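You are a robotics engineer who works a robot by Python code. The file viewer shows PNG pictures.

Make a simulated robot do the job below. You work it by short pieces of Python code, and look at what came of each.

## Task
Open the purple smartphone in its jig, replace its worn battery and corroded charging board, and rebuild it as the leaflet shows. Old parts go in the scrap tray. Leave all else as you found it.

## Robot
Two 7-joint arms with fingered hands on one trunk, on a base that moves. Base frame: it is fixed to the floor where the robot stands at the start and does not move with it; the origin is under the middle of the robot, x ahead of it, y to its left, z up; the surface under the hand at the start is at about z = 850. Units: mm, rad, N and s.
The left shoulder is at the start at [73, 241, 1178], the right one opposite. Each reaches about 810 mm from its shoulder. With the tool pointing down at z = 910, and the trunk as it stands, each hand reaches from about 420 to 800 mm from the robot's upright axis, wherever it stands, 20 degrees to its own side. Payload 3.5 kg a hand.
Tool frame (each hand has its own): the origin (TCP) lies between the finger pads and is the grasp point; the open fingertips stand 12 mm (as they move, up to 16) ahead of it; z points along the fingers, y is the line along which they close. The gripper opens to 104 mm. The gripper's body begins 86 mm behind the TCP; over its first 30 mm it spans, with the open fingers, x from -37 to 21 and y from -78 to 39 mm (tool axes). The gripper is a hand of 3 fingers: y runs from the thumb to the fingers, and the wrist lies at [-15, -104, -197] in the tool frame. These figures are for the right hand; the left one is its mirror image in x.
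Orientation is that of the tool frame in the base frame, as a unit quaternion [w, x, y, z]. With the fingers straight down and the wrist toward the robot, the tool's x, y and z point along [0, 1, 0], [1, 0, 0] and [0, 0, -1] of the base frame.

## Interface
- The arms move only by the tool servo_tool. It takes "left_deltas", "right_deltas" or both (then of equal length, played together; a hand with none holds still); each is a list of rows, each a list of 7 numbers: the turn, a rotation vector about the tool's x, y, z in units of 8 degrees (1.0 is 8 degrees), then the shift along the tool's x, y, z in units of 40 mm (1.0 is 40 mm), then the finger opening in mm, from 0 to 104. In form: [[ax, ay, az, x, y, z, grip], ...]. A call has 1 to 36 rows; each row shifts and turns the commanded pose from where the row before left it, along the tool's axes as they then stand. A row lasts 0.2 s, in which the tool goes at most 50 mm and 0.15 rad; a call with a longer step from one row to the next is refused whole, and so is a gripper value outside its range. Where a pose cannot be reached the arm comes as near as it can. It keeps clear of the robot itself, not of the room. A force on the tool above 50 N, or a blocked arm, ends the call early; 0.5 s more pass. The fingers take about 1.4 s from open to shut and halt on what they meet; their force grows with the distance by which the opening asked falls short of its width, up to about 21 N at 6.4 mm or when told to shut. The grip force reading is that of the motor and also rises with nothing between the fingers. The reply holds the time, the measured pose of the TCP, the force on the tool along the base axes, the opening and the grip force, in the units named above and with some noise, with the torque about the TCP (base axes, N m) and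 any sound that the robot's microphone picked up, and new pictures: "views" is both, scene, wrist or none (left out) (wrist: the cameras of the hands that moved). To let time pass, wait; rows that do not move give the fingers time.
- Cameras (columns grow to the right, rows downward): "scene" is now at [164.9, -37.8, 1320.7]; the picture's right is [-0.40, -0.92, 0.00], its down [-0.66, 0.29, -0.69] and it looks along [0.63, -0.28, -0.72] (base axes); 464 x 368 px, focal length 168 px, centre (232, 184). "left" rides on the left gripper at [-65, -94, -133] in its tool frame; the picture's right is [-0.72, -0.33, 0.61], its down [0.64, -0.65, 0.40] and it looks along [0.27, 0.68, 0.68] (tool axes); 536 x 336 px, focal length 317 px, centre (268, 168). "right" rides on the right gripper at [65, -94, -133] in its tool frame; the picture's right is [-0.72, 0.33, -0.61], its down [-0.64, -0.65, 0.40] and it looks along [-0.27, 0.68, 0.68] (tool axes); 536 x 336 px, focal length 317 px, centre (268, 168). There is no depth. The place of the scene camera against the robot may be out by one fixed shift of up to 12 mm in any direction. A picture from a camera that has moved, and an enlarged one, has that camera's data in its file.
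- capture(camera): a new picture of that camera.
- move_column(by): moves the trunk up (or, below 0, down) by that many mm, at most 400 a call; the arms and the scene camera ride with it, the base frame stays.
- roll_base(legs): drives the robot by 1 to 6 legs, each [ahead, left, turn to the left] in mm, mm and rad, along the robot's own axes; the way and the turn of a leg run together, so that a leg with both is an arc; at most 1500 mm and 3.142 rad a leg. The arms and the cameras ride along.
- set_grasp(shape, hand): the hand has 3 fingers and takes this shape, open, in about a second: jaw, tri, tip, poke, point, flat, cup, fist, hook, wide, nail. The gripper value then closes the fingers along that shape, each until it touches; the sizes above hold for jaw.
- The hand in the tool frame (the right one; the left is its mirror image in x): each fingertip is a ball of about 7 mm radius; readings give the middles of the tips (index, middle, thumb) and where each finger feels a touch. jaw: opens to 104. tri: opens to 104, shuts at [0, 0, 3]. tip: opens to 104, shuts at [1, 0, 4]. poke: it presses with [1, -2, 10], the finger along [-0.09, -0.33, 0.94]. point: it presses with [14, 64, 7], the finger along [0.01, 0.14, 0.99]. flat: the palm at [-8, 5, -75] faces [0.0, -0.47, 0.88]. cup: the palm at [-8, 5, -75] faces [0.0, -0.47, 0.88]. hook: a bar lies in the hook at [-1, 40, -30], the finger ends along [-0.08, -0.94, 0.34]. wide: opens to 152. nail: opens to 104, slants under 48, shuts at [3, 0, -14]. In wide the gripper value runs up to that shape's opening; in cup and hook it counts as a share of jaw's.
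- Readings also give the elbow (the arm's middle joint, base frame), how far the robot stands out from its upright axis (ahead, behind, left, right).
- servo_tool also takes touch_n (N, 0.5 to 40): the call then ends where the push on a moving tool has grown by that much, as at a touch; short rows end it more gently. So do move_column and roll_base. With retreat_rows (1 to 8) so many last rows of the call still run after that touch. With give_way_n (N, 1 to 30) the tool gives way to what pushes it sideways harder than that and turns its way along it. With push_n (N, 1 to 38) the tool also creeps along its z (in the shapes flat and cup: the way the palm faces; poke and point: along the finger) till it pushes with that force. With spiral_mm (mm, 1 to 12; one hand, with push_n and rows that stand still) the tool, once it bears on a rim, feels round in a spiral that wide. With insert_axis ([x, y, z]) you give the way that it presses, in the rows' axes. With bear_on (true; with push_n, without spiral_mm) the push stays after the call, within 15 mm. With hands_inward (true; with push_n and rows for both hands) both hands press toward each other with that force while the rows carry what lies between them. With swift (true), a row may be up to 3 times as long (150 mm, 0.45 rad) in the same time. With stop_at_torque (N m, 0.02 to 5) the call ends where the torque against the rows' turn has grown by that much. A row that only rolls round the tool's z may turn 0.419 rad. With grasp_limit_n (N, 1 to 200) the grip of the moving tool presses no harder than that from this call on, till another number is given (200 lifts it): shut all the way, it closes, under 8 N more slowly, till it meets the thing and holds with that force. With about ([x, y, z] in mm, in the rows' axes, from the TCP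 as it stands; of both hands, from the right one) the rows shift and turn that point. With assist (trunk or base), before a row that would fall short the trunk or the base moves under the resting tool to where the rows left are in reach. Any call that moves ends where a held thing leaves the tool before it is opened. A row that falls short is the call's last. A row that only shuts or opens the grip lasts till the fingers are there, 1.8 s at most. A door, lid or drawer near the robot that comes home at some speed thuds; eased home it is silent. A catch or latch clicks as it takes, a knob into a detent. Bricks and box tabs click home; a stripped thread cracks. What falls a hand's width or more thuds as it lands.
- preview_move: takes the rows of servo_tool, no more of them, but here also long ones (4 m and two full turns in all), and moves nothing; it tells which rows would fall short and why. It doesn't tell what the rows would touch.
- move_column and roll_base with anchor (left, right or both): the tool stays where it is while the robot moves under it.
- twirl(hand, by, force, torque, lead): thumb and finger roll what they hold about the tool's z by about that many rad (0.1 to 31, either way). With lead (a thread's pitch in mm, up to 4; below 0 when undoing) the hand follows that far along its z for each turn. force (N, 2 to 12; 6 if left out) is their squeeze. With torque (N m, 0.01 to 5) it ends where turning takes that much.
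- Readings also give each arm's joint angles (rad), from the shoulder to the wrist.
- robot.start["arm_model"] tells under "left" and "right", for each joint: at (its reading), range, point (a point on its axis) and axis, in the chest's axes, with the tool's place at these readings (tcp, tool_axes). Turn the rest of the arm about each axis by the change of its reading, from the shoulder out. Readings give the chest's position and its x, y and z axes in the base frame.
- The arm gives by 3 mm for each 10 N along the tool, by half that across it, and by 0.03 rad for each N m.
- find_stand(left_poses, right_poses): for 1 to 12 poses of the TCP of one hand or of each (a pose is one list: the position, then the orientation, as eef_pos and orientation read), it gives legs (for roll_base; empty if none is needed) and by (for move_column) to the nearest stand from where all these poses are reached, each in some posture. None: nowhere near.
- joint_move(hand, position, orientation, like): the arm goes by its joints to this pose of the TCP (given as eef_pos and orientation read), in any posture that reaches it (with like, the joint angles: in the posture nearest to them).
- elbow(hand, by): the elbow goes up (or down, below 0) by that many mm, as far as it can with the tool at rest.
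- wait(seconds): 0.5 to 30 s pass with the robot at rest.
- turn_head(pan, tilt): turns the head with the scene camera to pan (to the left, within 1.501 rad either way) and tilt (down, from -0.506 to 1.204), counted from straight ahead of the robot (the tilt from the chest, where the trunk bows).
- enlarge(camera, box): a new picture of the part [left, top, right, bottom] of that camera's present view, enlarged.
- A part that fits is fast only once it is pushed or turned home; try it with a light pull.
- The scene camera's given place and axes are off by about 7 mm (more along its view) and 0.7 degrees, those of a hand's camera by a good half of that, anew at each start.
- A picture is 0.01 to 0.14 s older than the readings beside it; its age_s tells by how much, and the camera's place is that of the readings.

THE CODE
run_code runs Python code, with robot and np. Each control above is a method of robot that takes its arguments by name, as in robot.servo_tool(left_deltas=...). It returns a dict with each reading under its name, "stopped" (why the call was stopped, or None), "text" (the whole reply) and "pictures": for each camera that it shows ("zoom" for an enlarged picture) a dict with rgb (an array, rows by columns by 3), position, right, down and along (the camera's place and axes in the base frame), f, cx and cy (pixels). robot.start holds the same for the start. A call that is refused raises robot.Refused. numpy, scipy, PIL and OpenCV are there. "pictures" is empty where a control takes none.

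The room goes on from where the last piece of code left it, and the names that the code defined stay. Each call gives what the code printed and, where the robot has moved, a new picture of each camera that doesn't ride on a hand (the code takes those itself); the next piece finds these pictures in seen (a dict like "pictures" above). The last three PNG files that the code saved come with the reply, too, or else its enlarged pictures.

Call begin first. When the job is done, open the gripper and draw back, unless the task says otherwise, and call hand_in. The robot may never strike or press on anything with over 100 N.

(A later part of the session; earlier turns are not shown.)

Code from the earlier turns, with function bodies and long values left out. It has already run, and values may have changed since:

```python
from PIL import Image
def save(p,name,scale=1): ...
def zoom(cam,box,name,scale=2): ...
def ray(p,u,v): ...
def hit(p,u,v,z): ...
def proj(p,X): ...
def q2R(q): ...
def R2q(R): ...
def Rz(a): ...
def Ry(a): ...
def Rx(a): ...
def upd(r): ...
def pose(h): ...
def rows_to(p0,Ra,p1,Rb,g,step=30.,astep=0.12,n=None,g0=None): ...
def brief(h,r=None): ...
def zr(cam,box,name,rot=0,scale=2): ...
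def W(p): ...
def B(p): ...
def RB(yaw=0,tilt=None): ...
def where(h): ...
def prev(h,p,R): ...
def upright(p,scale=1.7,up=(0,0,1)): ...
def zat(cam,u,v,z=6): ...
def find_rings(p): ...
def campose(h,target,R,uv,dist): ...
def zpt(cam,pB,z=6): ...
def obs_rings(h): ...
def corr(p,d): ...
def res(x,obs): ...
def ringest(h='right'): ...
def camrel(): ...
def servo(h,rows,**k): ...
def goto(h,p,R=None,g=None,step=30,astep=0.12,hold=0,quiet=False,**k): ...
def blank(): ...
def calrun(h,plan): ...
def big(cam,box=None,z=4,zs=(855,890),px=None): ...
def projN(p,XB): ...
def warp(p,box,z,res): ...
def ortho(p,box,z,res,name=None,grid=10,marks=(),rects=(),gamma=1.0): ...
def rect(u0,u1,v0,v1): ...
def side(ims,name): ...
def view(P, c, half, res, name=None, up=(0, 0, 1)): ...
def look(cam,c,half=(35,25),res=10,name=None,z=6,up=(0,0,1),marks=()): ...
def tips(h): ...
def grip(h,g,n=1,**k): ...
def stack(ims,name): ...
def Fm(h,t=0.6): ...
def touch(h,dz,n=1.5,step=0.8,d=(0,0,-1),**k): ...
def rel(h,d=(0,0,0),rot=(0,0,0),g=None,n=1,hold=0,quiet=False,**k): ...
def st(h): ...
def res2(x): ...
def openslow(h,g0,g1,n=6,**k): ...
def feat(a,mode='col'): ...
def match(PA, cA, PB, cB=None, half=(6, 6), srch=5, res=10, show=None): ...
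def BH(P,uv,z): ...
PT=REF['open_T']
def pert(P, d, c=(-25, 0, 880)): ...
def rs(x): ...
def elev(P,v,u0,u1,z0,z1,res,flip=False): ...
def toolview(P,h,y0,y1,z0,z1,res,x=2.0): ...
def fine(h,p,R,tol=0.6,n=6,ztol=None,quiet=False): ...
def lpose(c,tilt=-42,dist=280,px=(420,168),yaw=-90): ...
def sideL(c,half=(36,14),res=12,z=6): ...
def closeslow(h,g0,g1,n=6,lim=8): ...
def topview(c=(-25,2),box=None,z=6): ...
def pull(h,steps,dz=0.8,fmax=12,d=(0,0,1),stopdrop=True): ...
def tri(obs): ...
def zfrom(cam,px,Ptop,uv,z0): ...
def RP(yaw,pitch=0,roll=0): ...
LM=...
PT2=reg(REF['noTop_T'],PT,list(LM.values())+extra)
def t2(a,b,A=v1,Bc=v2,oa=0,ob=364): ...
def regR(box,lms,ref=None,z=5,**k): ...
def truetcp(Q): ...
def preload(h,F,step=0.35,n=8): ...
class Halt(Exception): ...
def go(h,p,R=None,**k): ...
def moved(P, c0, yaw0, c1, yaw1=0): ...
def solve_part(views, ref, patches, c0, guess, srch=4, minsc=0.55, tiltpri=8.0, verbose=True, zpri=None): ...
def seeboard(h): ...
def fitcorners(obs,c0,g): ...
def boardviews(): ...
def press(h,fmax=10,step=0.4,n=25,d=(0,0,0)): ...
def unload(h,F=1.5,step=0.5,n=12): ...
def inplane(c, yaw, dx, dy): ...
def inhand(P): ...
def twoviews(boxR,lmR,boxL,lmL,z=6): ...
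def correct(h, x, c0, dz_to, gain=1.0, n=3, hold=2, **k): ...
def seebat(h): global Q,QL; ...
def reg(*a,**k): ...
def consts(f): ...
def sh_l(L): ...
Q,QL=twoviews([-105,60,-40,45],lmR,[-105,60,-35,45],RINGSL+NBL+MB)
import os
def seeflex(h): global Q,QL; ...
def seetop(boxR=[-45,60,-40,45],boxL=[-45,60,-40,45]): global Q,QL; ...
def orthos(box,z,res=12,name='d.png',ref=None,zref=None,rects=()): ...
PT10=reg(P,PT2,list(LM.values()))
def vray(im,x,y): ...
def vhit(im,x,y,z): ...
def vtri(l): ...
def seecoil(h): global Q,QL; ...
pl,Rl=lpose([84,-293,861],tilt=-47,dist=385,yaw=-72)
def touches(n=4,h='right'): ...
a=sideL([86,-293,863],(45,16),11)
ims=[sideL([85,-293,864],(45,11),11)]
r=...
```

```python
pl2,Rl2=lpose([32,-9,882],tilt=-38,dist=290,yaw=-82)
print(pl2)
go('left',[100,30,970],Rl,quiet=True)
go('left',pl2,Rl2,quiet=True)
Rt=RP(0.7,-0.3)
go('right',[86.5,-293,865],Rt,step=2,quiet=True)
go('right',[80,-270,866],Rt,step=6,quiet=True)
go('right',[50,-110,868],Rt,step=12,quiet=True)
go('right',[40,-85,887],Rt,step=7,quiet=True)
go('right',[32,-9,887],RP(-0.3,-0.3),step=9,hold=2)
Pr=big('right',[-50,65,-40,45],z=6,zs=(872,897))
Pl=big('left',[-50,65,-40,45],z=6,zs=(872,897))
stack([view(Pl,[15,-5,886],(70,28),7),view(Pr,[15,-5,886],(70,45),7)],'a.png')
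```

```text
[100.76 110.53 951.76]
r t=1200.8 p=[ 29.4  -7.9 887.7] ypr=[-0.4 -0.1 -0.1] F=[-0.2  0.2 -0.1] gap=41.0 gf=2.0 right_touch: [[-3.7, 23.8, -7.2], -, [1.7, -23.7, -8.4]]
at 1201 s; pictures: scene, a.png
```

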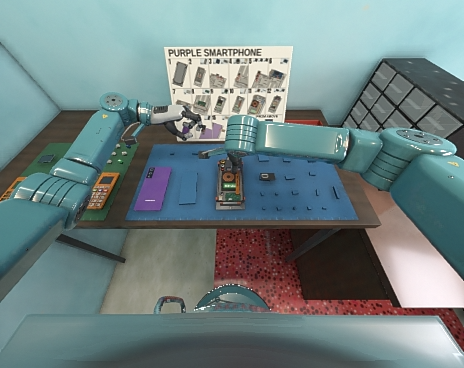

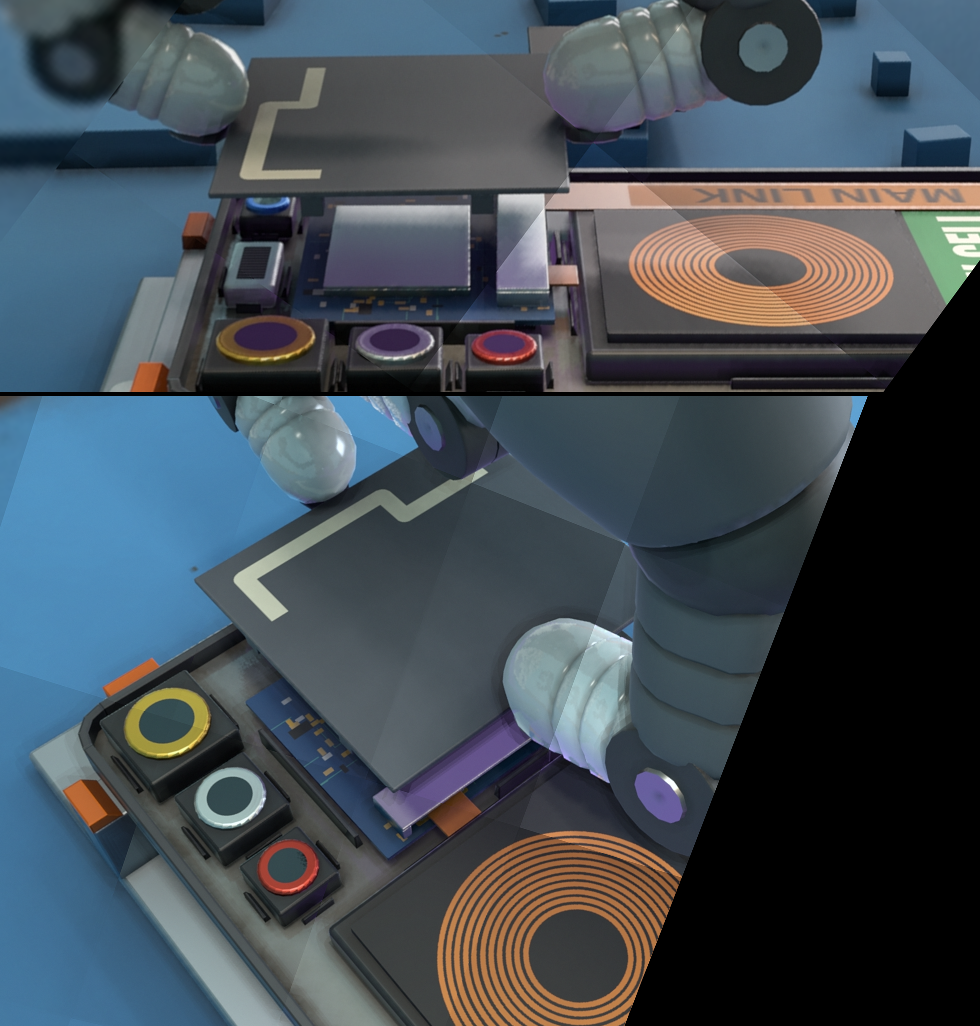

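```python
lmK=[(LM['yel'][0],LM['yel'][1],PT10),(LM['wht'][0],LM['wht'][1],PT10),(LM['red'][0],LM['red'][1],PT10),([-19.1,7.5,881.4],(9,9),PT2),([-8,18,881.4],(8,8),PT2),([-30,18,881.4],(8,8),PT2),([-20,-20.6,880.45],(7,4),PT10)]
TP=[([48,9.5,882.35],(7,5)),([48,-14,882.35],(6.5,6)),([46,-26,882.35],(4,5)),([43,11,882.35],(3.5,4))]
def seecov(h):
    global Q,QL
    Q,QL=twoviews([-45,65,-40,45],lmK,[-45,65,-40,45],lmK)
    x=solve_part([Q,QL],PT,TP,[32.6,-8.8,882.35],(0,0,h,0,0,0),srch=5,tiltpri=10)
    z=882.35+(x[2] if x is not None else h)
    ims=[]
    for P_,z_ in [(Q,z),(QL,z),(PT,882.35)]:
        ortho(P_,[0,65,-38,22],z_,6.5,'_t.png',grid=5); ims.append(Image.open('_t.png').copy())
    os.remove('_t.png'); side(ims,'d.png')
    view(QL,[30,-5,885],(50,18),10).save('e.png')
    return x
x=seecov(13)
```

```text
PART du=-1.55 dv=-1.53 dz=14.67 roll=-1.5 pitch=0.3 yaw=-0.61 views [0, 0, 0, 1, 1] sc [0.99 0.98 0.99 0.94 0.92] res [0.04 0.06 0.06 0.06 0.02]
at 1201 s; pictures: d.png, e.png
```

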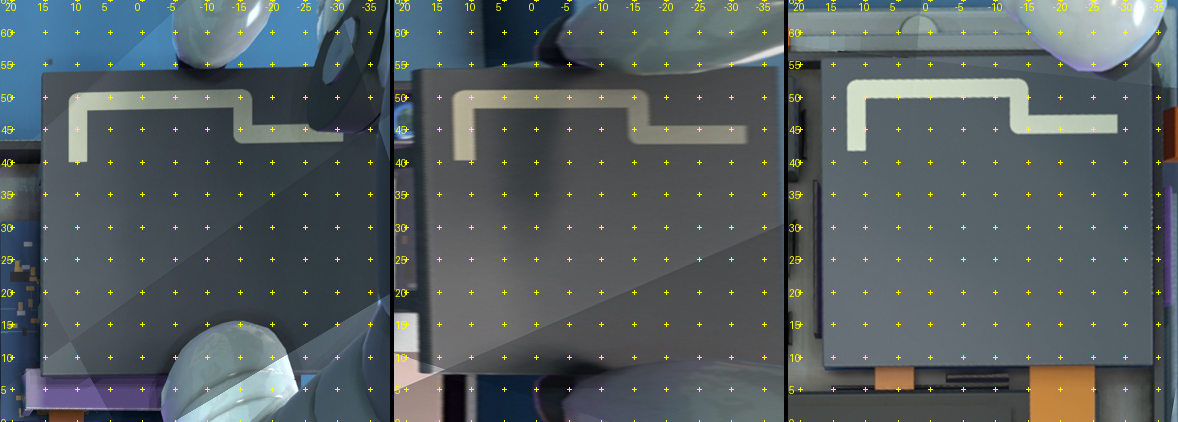

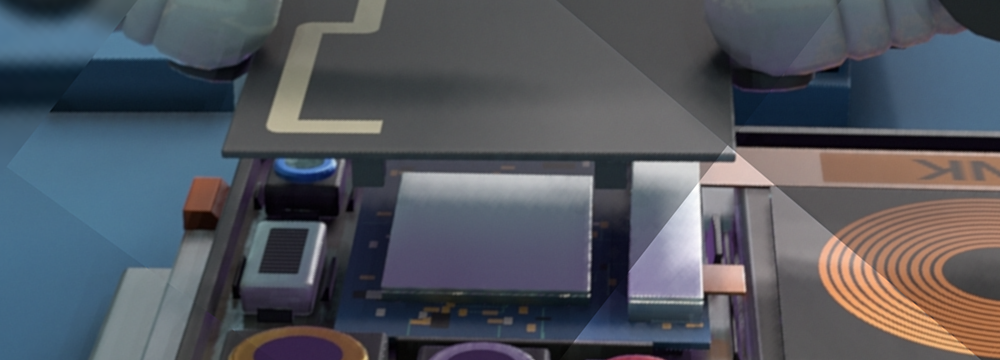

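```python
r=rel('right',(1.55,1.7,-9.7),rot=(1.4,0,0.5),n=10,hold=2)
print(r['stopped'])
x=seecov(5)
```

```text
r t=1203.3 p=[ 33.5  -6.5 878.8] ypr=[ 0.2 -0.1  1.5] F=[-0.1  0.1 -0. ] gap=41.0 gf=2.0 right_touch: [[-3.6, 24.0, -7.6], -, [2.9, -24.5, -7.4]]
None
PART du=1.16 dv=0.91 dz=4.65 roll=-0.4 pitch=0.4 yaw=-0.17 views [0, 0, 0, 1, 1, 1, 1] sc [0.98 0.98 1.   0.97 0.97 0.98 0.98] res [0.03 0.05 0.07 0.03 0.02 0.04 0.01]
at 1203 s; pictures: scene, d.png, e.png
```

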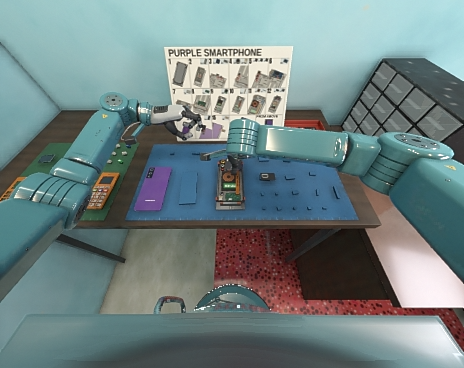

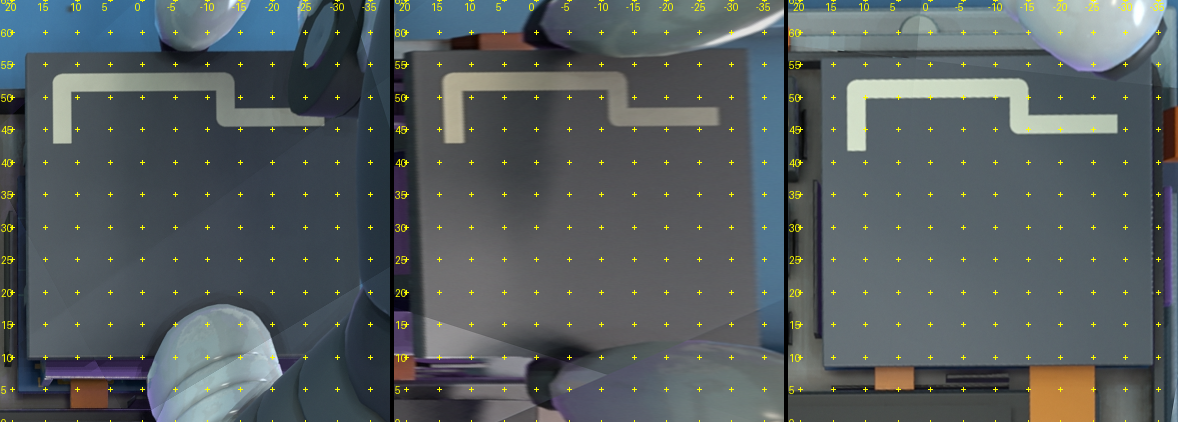

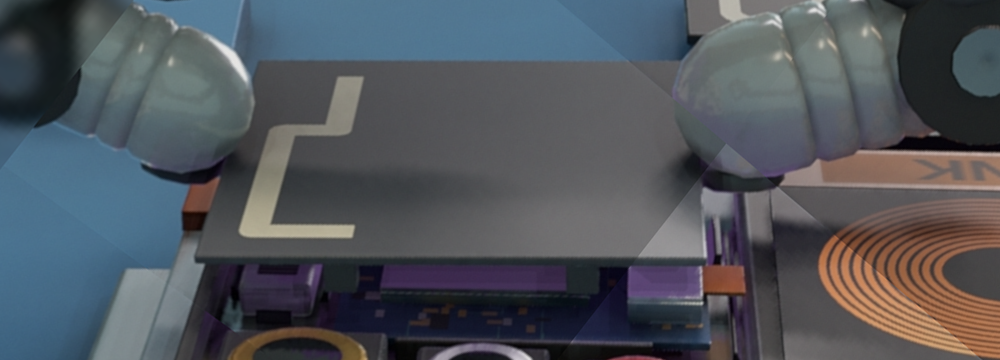

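```python
r=rel('right',(-1.0,-0.8,-2),rot=(0,0,0.15),n=4,hold=2)
r=touch('right',2.0,n=1.0,step=0.4)
print(r['stopped'])
x=seecov(1.5)
```

```text
r t=1204.6 p=[ 32.9  -7.4 876. ] ypr=[ 0.2 -0.1  1.5] F=[-0.2 -0.  -0.3] gap=41.0 gf=2.3 right_touch: [[-3.2, 24.1, -7.2], -, [1.4, -24.3, -8.2]]
r t=1206.0 p=[ 31.9  -7.  873.7] ypr=[ 0.2 -0.1  1.5] F=[ 0.2 -0.2  1. ] gap=41.0 gf=1.9 right_touch: [[-2.6, 24.5, -7.0], -, [0.3, -26.3, -6.7]]
None
PART du=-0.05 dv=-0.17 dz=0.48 roll=-0.3 pitch=0.5 yaw=-0.09 views [0, 0, 0, 1, 1, 1, 1] sc [0.97 0.97 0.99 0.97 0.96 0.99 0.98] res [0.07 0.1  0.07 0.03 0.02 0.05 0.04]
at 1206 s; pictures: scene, d.png, e.png
```

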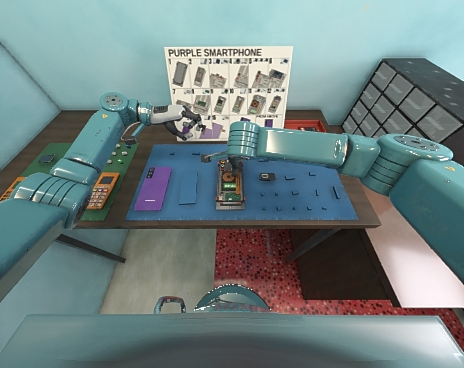

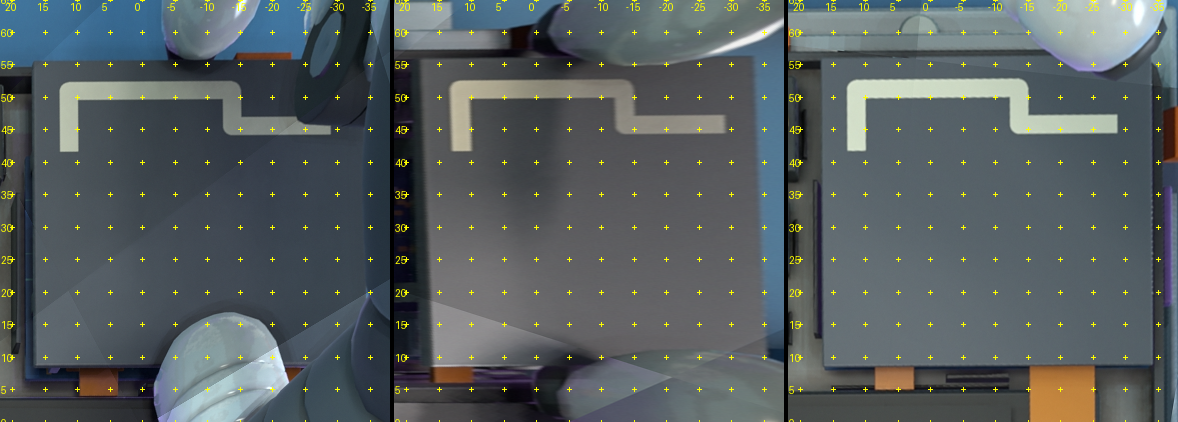

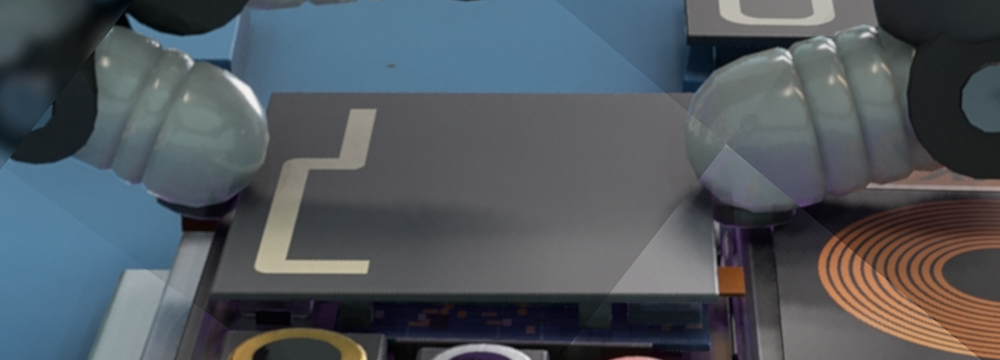

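```python
r=rel('right',(0,0,1.4),n=3,hold=2)
r=grip('right',46,4); st('right'); print(r['stopped'])
r=rel('right',(0,0,7),n=5,hold=1)
x=seecov(0)
```

```text
r t=1207.1 p=[ 31.8  -6.5 876.9] ypr=[ 0.2 -0.1  1.5] F=[-0.1  0.2 -0.1] gap=41.0 gf=2.5 right_touch: [[-2.6, 24.4, -7.1], -, [2.5, -23.8, -7.6]]
r t=1208.5 p=[ 31.9  -6.6 876.9] ypr=[ 0.2 -0.1  1.5] F=[0.1 0.1 0.1] gap=45.0 gf=0.1
None
r t=1209.8 p=[ 30.7  -6.6 882.1] ypr=[ 0.2 -0.1  1.5] F=[ 0.5 -0.1 -0.6] gap=45.0 gf=0.1
PART du=-0.38 dv=0.04 dz=-0.14 roll=-0.2 pitch=0.1 yaw=-0.54 views [0, 0, 0, 0, 1, 1, 1, 1] sc [0.99 0.99 1.   0.99 0.98 0.98 0.99 0.98] res [0.06 0.07 0.07 0.03 0.02 0.05 0.08 0.05]
at 1210 s; pictures: scene, d.png, e.png
```

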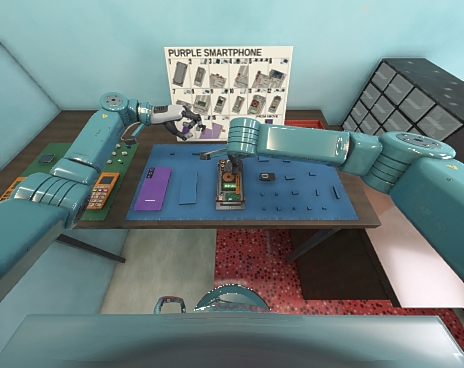

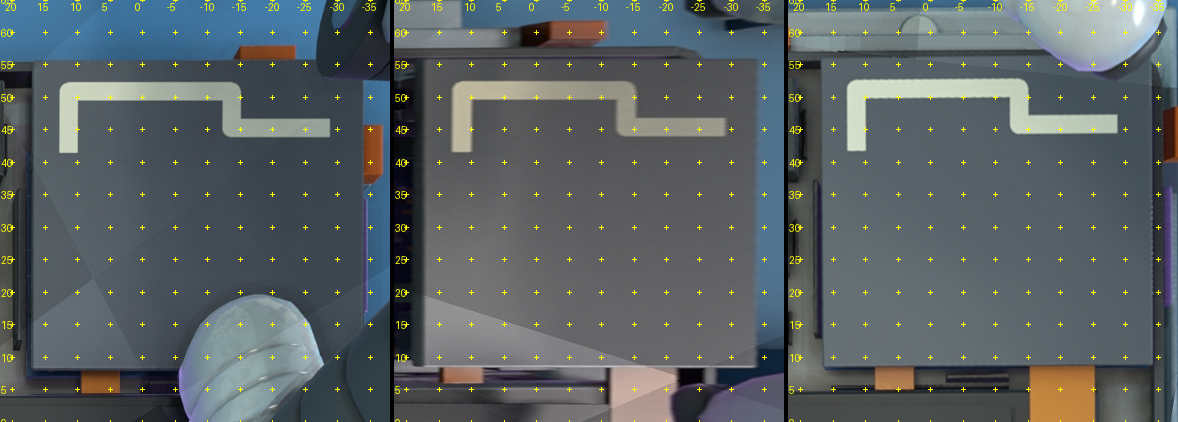

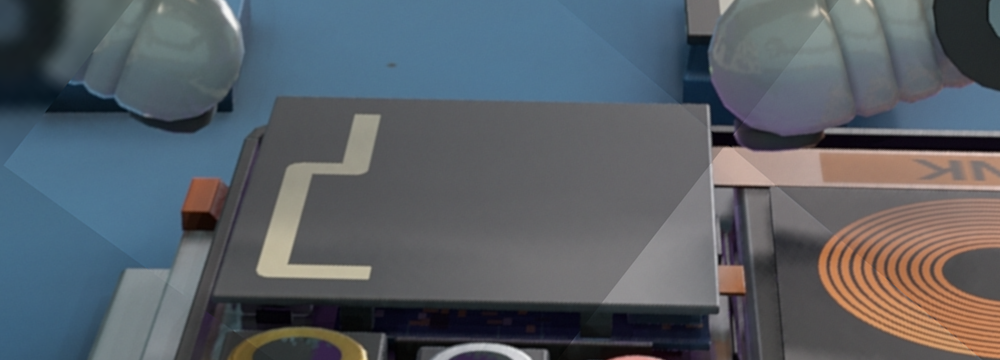

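```python
go('right',[32.5,-11.5,882.5],RP(0,-0.7),g=6,step=4,astep=0.04,hold=3)
r=touch('right',9,n=1.5,step=0.6)
if 'heard' not in r['text']:
    press('right',fmax=10,step=0.4,n=20)
view(big('left',[-10,65,-35,35],z=6,zs=(875,895)),[30,-5,885],(50,18),10).save('e.png')
```

```text
r t=1211.1 p=[ 32.3 -12.  883.6] ypr=[ 0.  -0.5  0.2] F=[-0.2  0.  -0.2] gap=10.7 gf=0.1
r t=1214.4 p=[ 32.4 -11.1 874.5] ypr=[ 0.  -0.6  0.1] F=[ 0.2 -0.   1.3] gap=6.8 gf=0.1 right_touch: [[5.9, 13.9, -7.8], -, [1.9, -10.7, -6.9]]
r t=1215.9 p=[ 32.4 -11.  874.2] ypr=[ 0.  -0.7  0.2] F=[0.4 0.1 2.3] gap=7.8 gf=0.0 right_touch: [[6.0, 13.4, -7.2], -, [2.6, -11.2, -6.9]] heard: snap
at 1216 s; pictures: scene, e.png
```

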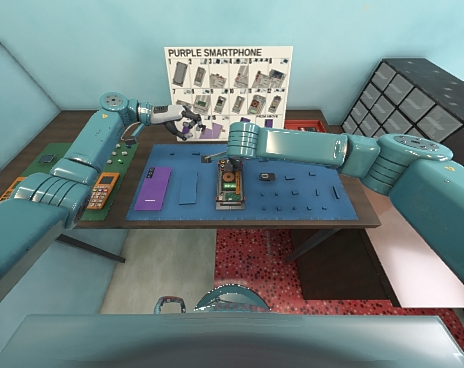

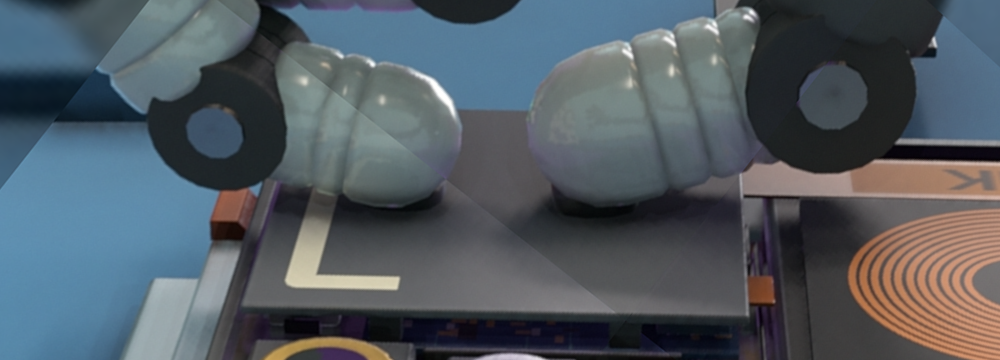

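```python
unload('right',0.8)
rel('right',(0,0,12),n=4,g=40,hold=2,quiet=True)
x=seecov(0)
Rs=RP(0.4,-0.7)
go('right',[20,-40,910],Rs,g=31,quiet=True)
go('right',[-5.4,-117,900],Rs,quiet=True)
go('right',[-5.4,-117,872],Rs,step=12,quiet=True)
pl,Rl=lpose([-5,-121,866],tilt=-43,dist=310,yaw=-90)
print(pl)
go('left',pl+np.array([0,30,20]),Rl,quiet=True)
go('left',pl,Rl,step=15,hold=1)
fine('right',[-5.4,-117,862.5],Rs,tol=0.8)
a=sideL([-5,-121,866],(38,16),13)
b=look('right',[-5,-121,866],(45,28),11)
stack([a,b],'a.png'); os.remove('e.png')
```

```text
r t=1218.0 p=[ 32.7 -12.6 875.2] ypr=[ 0.  -0.5  0.2] F=[0.3 0.2 0.3] gap=8.1 gf=0.0
PART du=0.04 dv=-0.12 dz=-0.04 roll=-0.3 pitch=0.1 yaw=-0.63 views [0, 0, 0, 0, 1, 1, 1, 1] sc [0.99 0.99 0.99 0.99 0.98 0.98 0.99 0.98] res [0.04 0.04 0.04 0.03 0.02 0.01 0.03 0.01]
[ 81.08  12.35 932.43]
l t=1224.7 p=[ 81.1  11.8 933.1] ypr=[-89.9 -42.9  -0.3] F=[-0.1 -0.5 -0.5] gap=19.5 gf=0.0
r t=1226.7 p=[  -6.  -116.5  863.4] ypr=[ 0.6 -0.6 -0.4] F=[ 0.   0.1 -0. ] gap=31.5 gf=0.0
at 1227 s; pictures: scene, d.png, a.png
```

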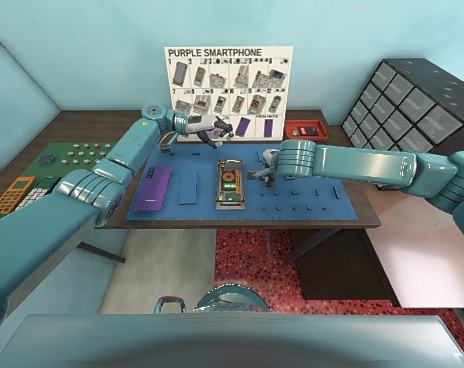

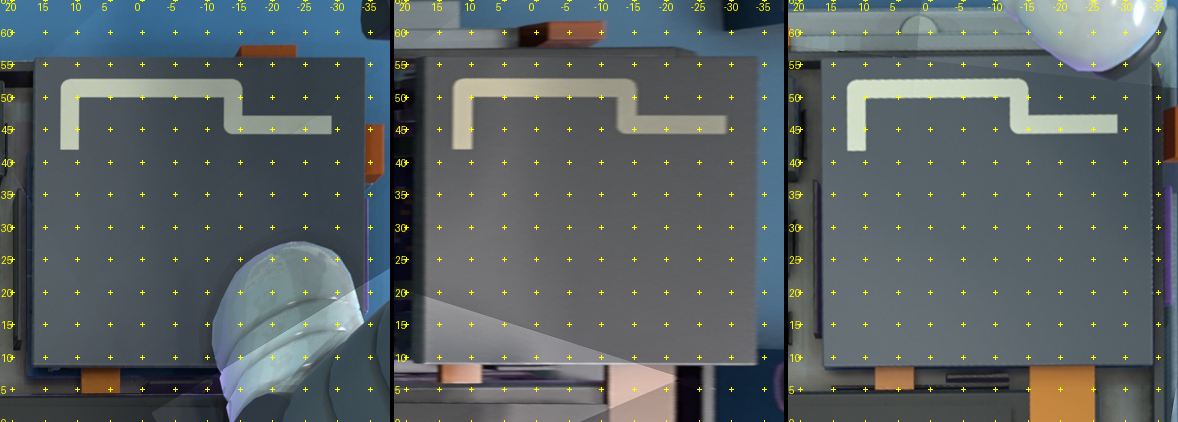

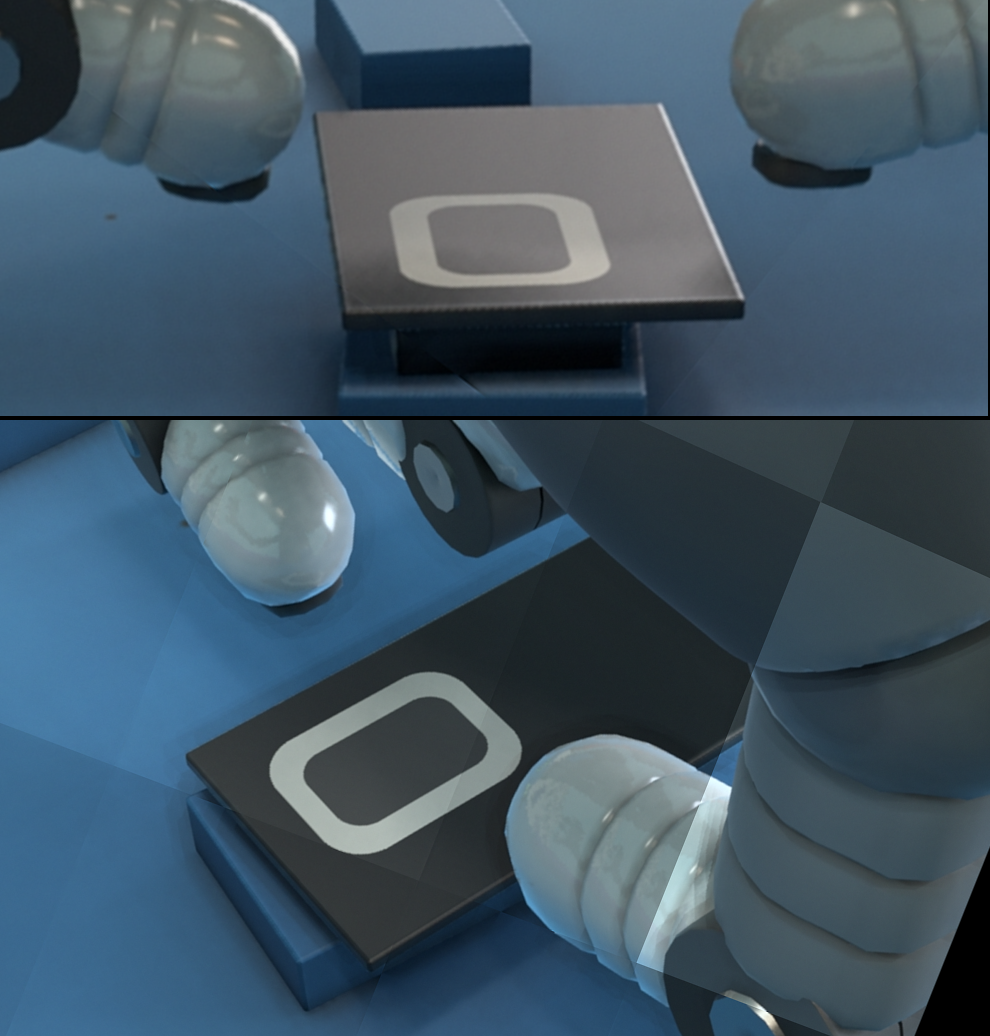

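```python
o=420
fl=vtri([(a,343,309),(b,186,756-o)]); nl=vtri([(a,744,300),(b,369,962-o)]); rc=vtri([(a,499,240),(b,396,762-o)])
print(fl,nl,rc)
ex=(fl[0]-nl[0])/np.linalg.norm(fl[0]-nl[0]); ey=np.cross([0,0,1],ex)
cc=(fl[0]+nl[0])/2-23.85*ey; print('centre',cc,'len',np.linalg.norm(fl[0]-nl[0]),'yaw',np.degrees(np.arctan2(ex[1],ex[0])))
print('index nail front',vtri([(a,268,185),(b,322,606-o)]))
print('ball centres',vtri([(a,215,92),(b,276,530-o)]),vtri([(a,822,72),(b,590,825-o)]), tips('right'))
```

```text
(array([  7.8 , -96.36, 867.16]), [0.28, 0.28]) (array([-20.59, -96.49, 867.19]), [0.57, 0.57]) (array([  -4.29, -110.65,  867.24]), [0.41, 0.41])
centre [  -6.28 -120.27  867.17] len 28.381111281628424 yaw 0.2747549187771661
index nail front (array([  12.78, -114.53,  870.81]), [0.52, 0.52])
ball centres (array([  16.51, -112.68,  878.65]), [0.44, 0.44]) (array([ -28.16, -112.79,  879.42]), [0.9, 0.9]) [array([  16.25, -113.79,  877.4 ]), array([ -10.76, -125.64,  910.72]), array([ -30.05, -114.66,  878.05])]
at 1227 s; pictures: none, as the robot has not moved
```

```python
r=rel('right',(-0.3,-0.7,-5.3),n=9,hold=2,touch_n=2)
print(r['stopped'])
a=sideL([-5,-121,866],(38,16),13)
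stack([a],'a.png')
```

```text
r t=1229.1 p=[  -5.8 -117.1  857.7] ypr=[ 0.6 -0.6 -0.4] F=[-0.3  0.   0. ] gap=31.5 gf=0.1
None
at 1229 s; pictures: scene, a.png
```

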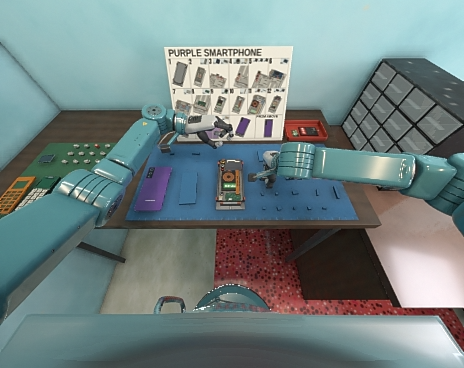

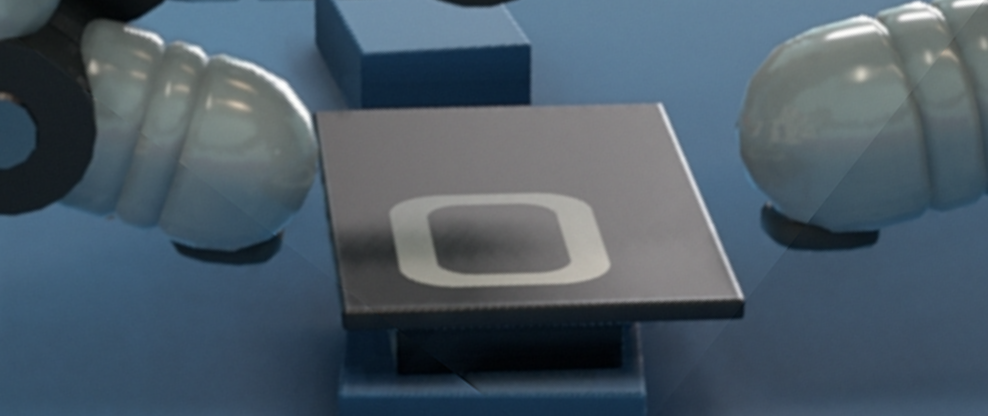

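```python
r=rel('right',(0,0,-0.7),n=2,hold=2)
r=grip('right',18,8,grasp_limit_n=3); st('right')
ims=[sideL([-5,-121,866],(38,13),13)]
for i in range(2):
    r=rel('right',(0,0,1.8),n=5,hold=1)
    ims.append(sideL([-5,-121,866],(38,13),13))
    if r['stopped']: break
stack(ims,'a.png')
```

```text
r t=1230.0 p=[  -5.7 -117.2  857.8] ypr=[ 0.6 -0.6 -0.4] F=[-0.2  0.1 -0.3] gap=31.5 gf=0.0
r t=1232.2 p=[  -5.7 -117.1  857.5] ypr=[ 0.6 -0.6 -0.4] F=[ 0.3 -0.1  0.8] gap=24.8 gf=2.9 right_touch: [[-1.6, 13.9, -7.5], -, [-2.0, -14.7, -8.0]]
r t=1233.5 p=[  -6.3 -115.7  858.6] ypr=[ 0.6 -0.5 -0.2] F=[ 0.1  0.8 -0.4] gap=24.5 gf=3.9 right_touch: [[-1.9, 14.1, -7.6], -, [-1.5, -14.6, -7.5]]
r t=1235.0 p=[  -6.1 -116.3  861.7] ypr=[ 0.6 -0.6 -0.4] F=[ 0.3 -0.1  0.3] gap=24.5 gf=3.4 right_touch: [[-1.7, 14.3, -7.6], -, [-2.0, -15.4, -8.0]]
at 1235 s; pictures: scene, a.png
```

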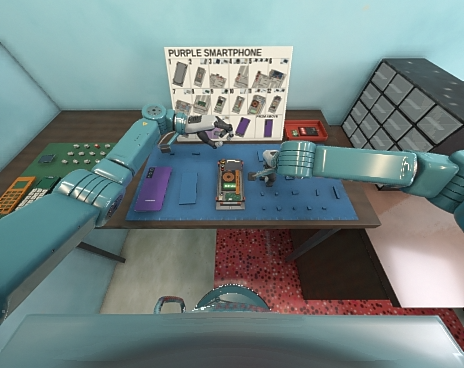

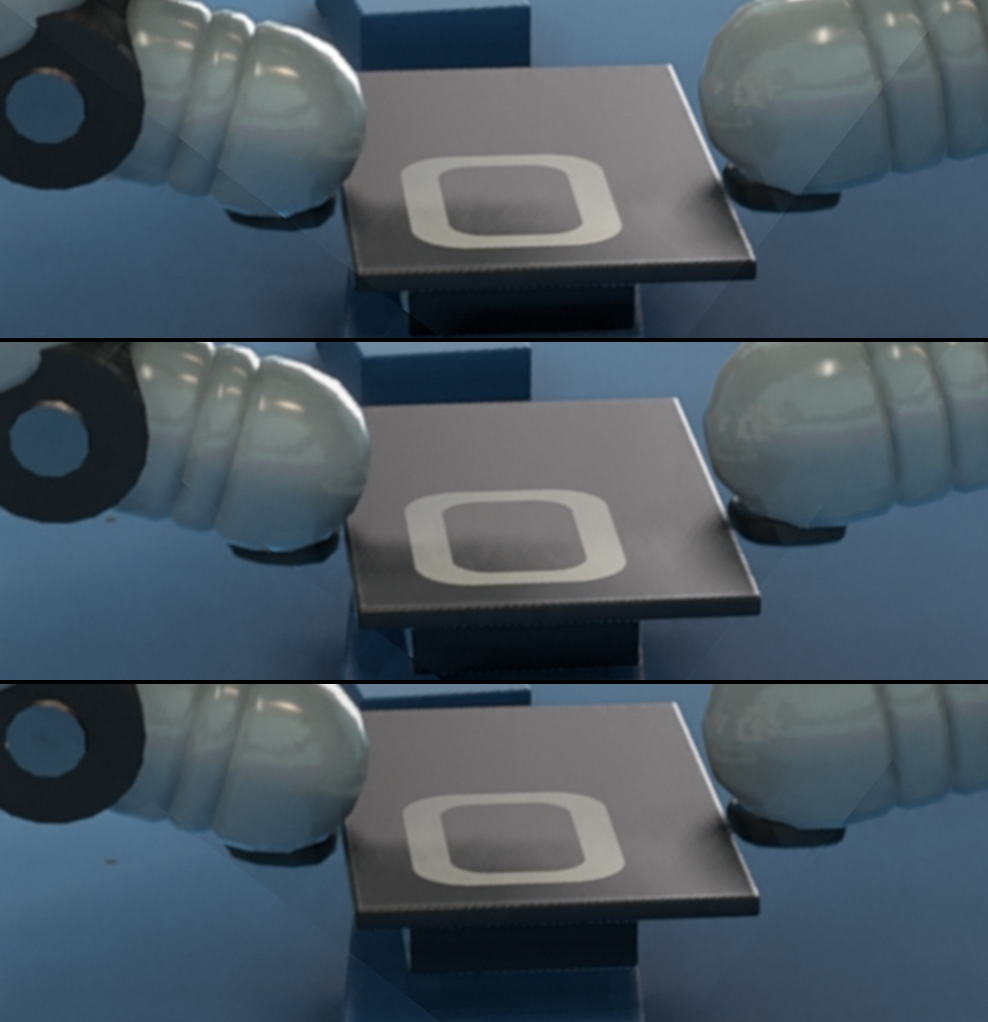

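```python
ims=[sideL([-5,-121,868],(38,13),13)]
r=robot.wait(seconds=8); r=rel('right',(0,0,0),n=1)
ims.append(sideL([-5,-121,868],(38,13),13))
stack(ims,'a.png')
```

```text
r t=1243.3 p=[  -6.1 -116.4  861.6] ypr=[ 0.6 -0.6 -0.4] F=[-0.1  0.1 -0.3] gap=24.5 gf=2.9 right_touch: [[-1.9, 14.9, -7.4], -, [-2.1, -14.9, -8.7]]
at 1243 s; pictures: scene, a.png
```

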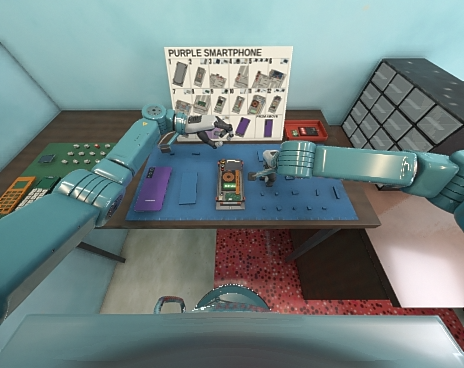

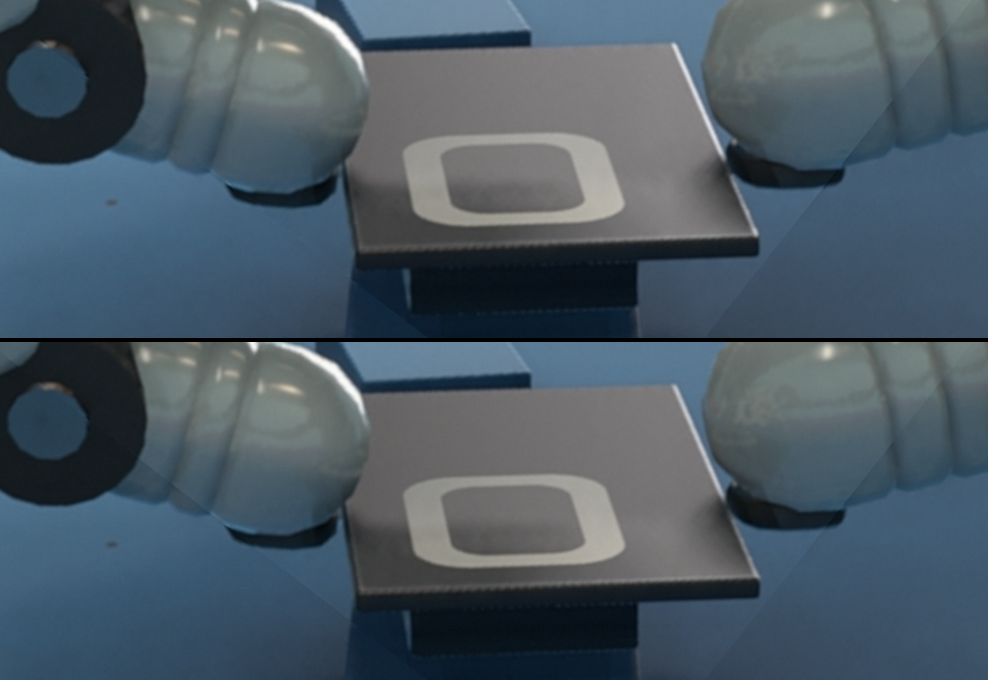

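```python
pl2,Rl2=lpose([-86,-8,882],tilt=-38,dist=285,yaw=-90)
print(pl2)
go('left',[70,90,955],Rl2,quiet=True)
go('left',pl2,Rl2,quiet=True)
go('right',[-6,-116.5,870],Rs,step=3,quiet=True)
go('right',[-40,-90,889],Rs,step=8,quiet=True)
go('right',[-87,-4,889],RP(0,-0.7),step=10,hold=2)
lmS=[(LM['mot'][0],LM['mot'][1],PT10),(LM['jack'][0],LM['jack'][1],PT10),([-52,15,879.65],(10,8),PT10),([-52,-5,879.65],(10,7),PT10),([-30,18,881.4],(8,8),PT2),([-30,-3,881.4],(8,8),PT2),([-19.1,7.5,881.4],(9,9),PT2),([-44,-20.6,880.45],(8,4),PT10),([-108.1,25.7,876],(3,6),PT10),([-94,29.5,878.9],(8,5),PT10)]
SP=[([-81,8,881.9],(5,5.5)),([-91,8,881.9],(5,5.5)),([-81,-5,881.9],(5,5.5)),([-91,-5,881.9],(5,5.5))]
def seespk(h):
    global Q,QL
    Q,QL=twoviews([-115,0,-40,45],lmS,[-115,0,-40,45],lmS)
    x=solve_part([Q,QL],PT,SP,[-87.8,-7.85,881.9],(0,0,h,0,0,0),srch=5,tiltpri=10)
    z=881.9+(x[2] if x is not None else h)
    ims=[]
    for P_,z_ in [(Q,z),(QL,z),(PT,881.9)]:
        ortho(P_,[-112,-62,-38,22],z_,6.5,'_t.png',grid=5); ims.append(Image.open('_t.png').copy())
    os.remove('_t.png'); side(ims,'d.png')
    stack([view(QL,[-85,-5,885],(45,18),11),view(Q,[-85,-5,885],(55,30),9)],'e.png')
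    return x
x=seespk(15)
```

```text
[ -1.62  96.23 949.74]
r t=1250.8 p=[-85.3  -4.2 889. ] ypr=[-0.2 -0.7  0.2] F=[ 0.3  0.1 -0.6] gap=24.5 gf=2.9 right_touch: [[-1.2, 13.9, -7.5], -, [-2.2, -14.9, -7.8]]
PART du=1.42 dv=-0.46 dz=15.72 roll=-1.3 pitch=0.4 yaw=-0.54 views [0, 0, 0, 0, 1, 1, 1, 1] sc [0.99 0.99 0.99 0.83 0.96 0.97 0.97 0.95] res [0.07 0.08 0.08 0.08 0.19 0.05 0.1  0.06]
at 1251 s; pictures: scene, d.png, e.png
```

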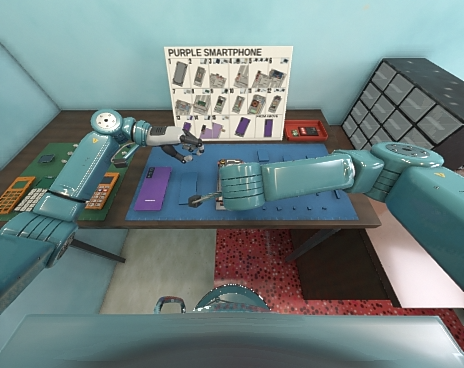

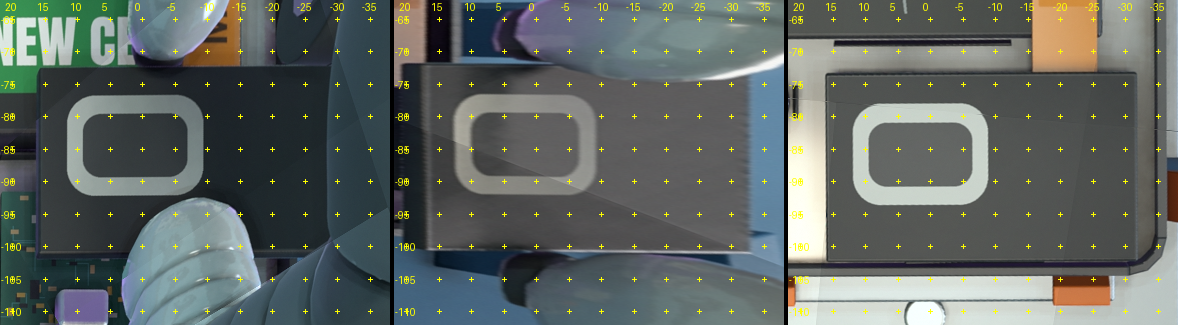

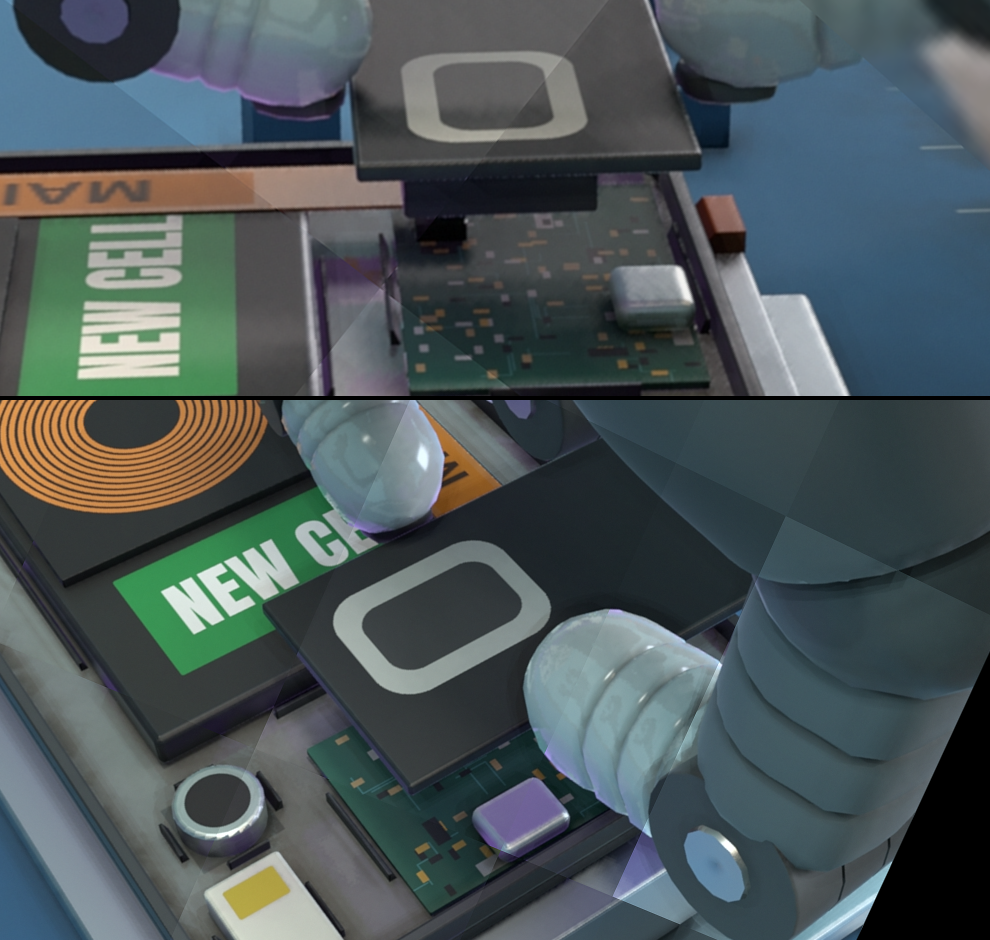

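```python
r=rel('right',(-1.0,0.7,-9.7),rot=(1.2,0,0.4),n=9,hold=2)
print(r['stopped'])
x=seespk(6)
```

```text
r t=1253.1 p=[-87.   -3.7 879. ] ypr=[ 0.  -0.6  1.3] F=[-0.1 -0.1 -0.4] gap=24.5 gf=2.7 right_touch: [[-2.2, 14.6, -7.7], -, [-1.9, -14.3, -7.8]]
None
PART du=1.30 dv=-0.23 dz=5.85 roll=-0.3 pitch=0.4 yaw=-0.46 views [0, 0, 0, 0, 1, 1, 1, 1] sc [0.99 1.   0.99 0.83 0.96 0.98 0.94 0.98] res [0.07 0.08 0.09 0.11 0.11 0.05 0.14 0.04]
at 1253 s; pictures: scene, d.png, e.png
```

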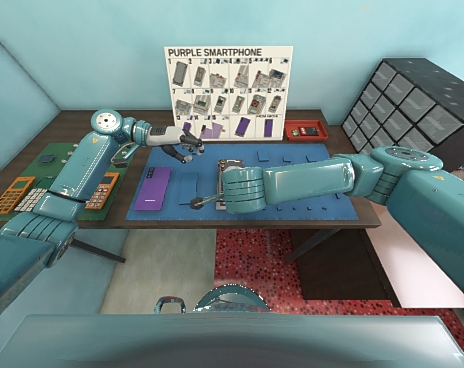

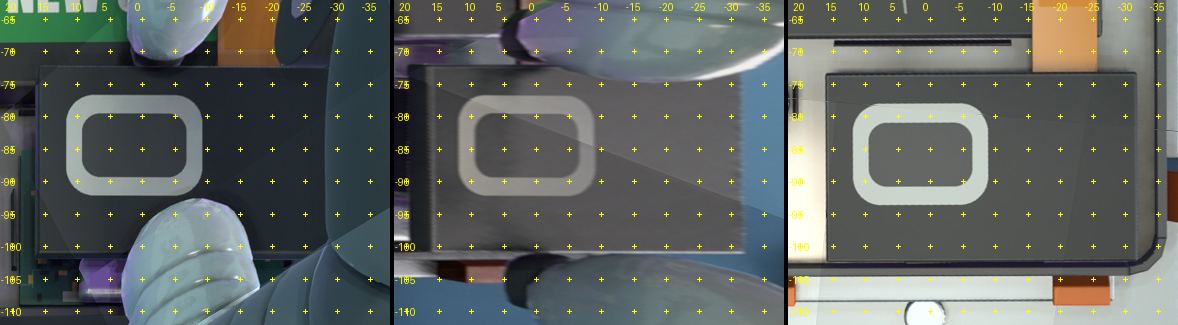

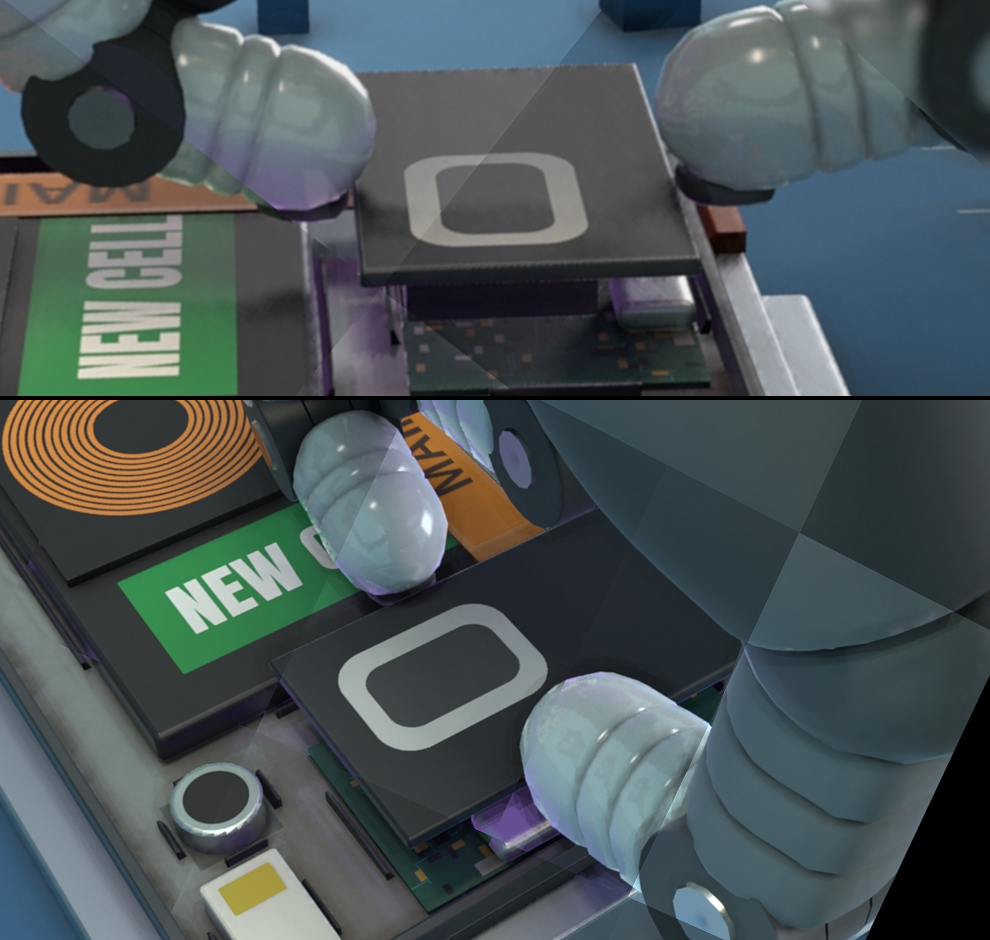

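```python
r=rel('right',(-0.8,0.2,-2),rot=(0,0,0.3),n=4,hold=2)
r=touch('right',4.4,n=1.2,step=0.45)
print(r['stopped'])
x=seespk(0.5)
```

```text
r t=1254.4 p=[-88.1  -2.7 877.7] ypr=[ 0.5 -0.5  1.2] F=[ 0.4  0.2 -0.3] gap=24.5 gf=3.3 right_touch: [[-2.2, 13.9, -7.7], -, [-1.4, -15.2, -8.8]]
r t=1257.3 p=[-88.5  -2.6 873.3] ypr=[ 0.5 -0.5  1.2] F=[0.6 0.3 0.5] gap=24.5 gf=3.4 right_touch: [[-1.5, 13.9, -7.6], -, [-1.8, -14.8, -7.5]] TOUCHED
stopped in row 10 (right hand): the force on the tool changed by as much as was asked; the commanded pose now lies on the row's line, as far along as the tool got
PART du=0.18 dv=0.66 dz=0.01 roll=-0.4 pitch=0.1 yaw=-0.06 views [0, 0, 0, 0, 1, 1, 1, 1] sc [0.99 1.   0.99 0.83 0.97 0.98 0.95 0.98] res [0.05 0.05 0.06 0.07 0.08 0.03 0.08 0.06]
at 1257 s; pictures: scene, d.png, e.png
```

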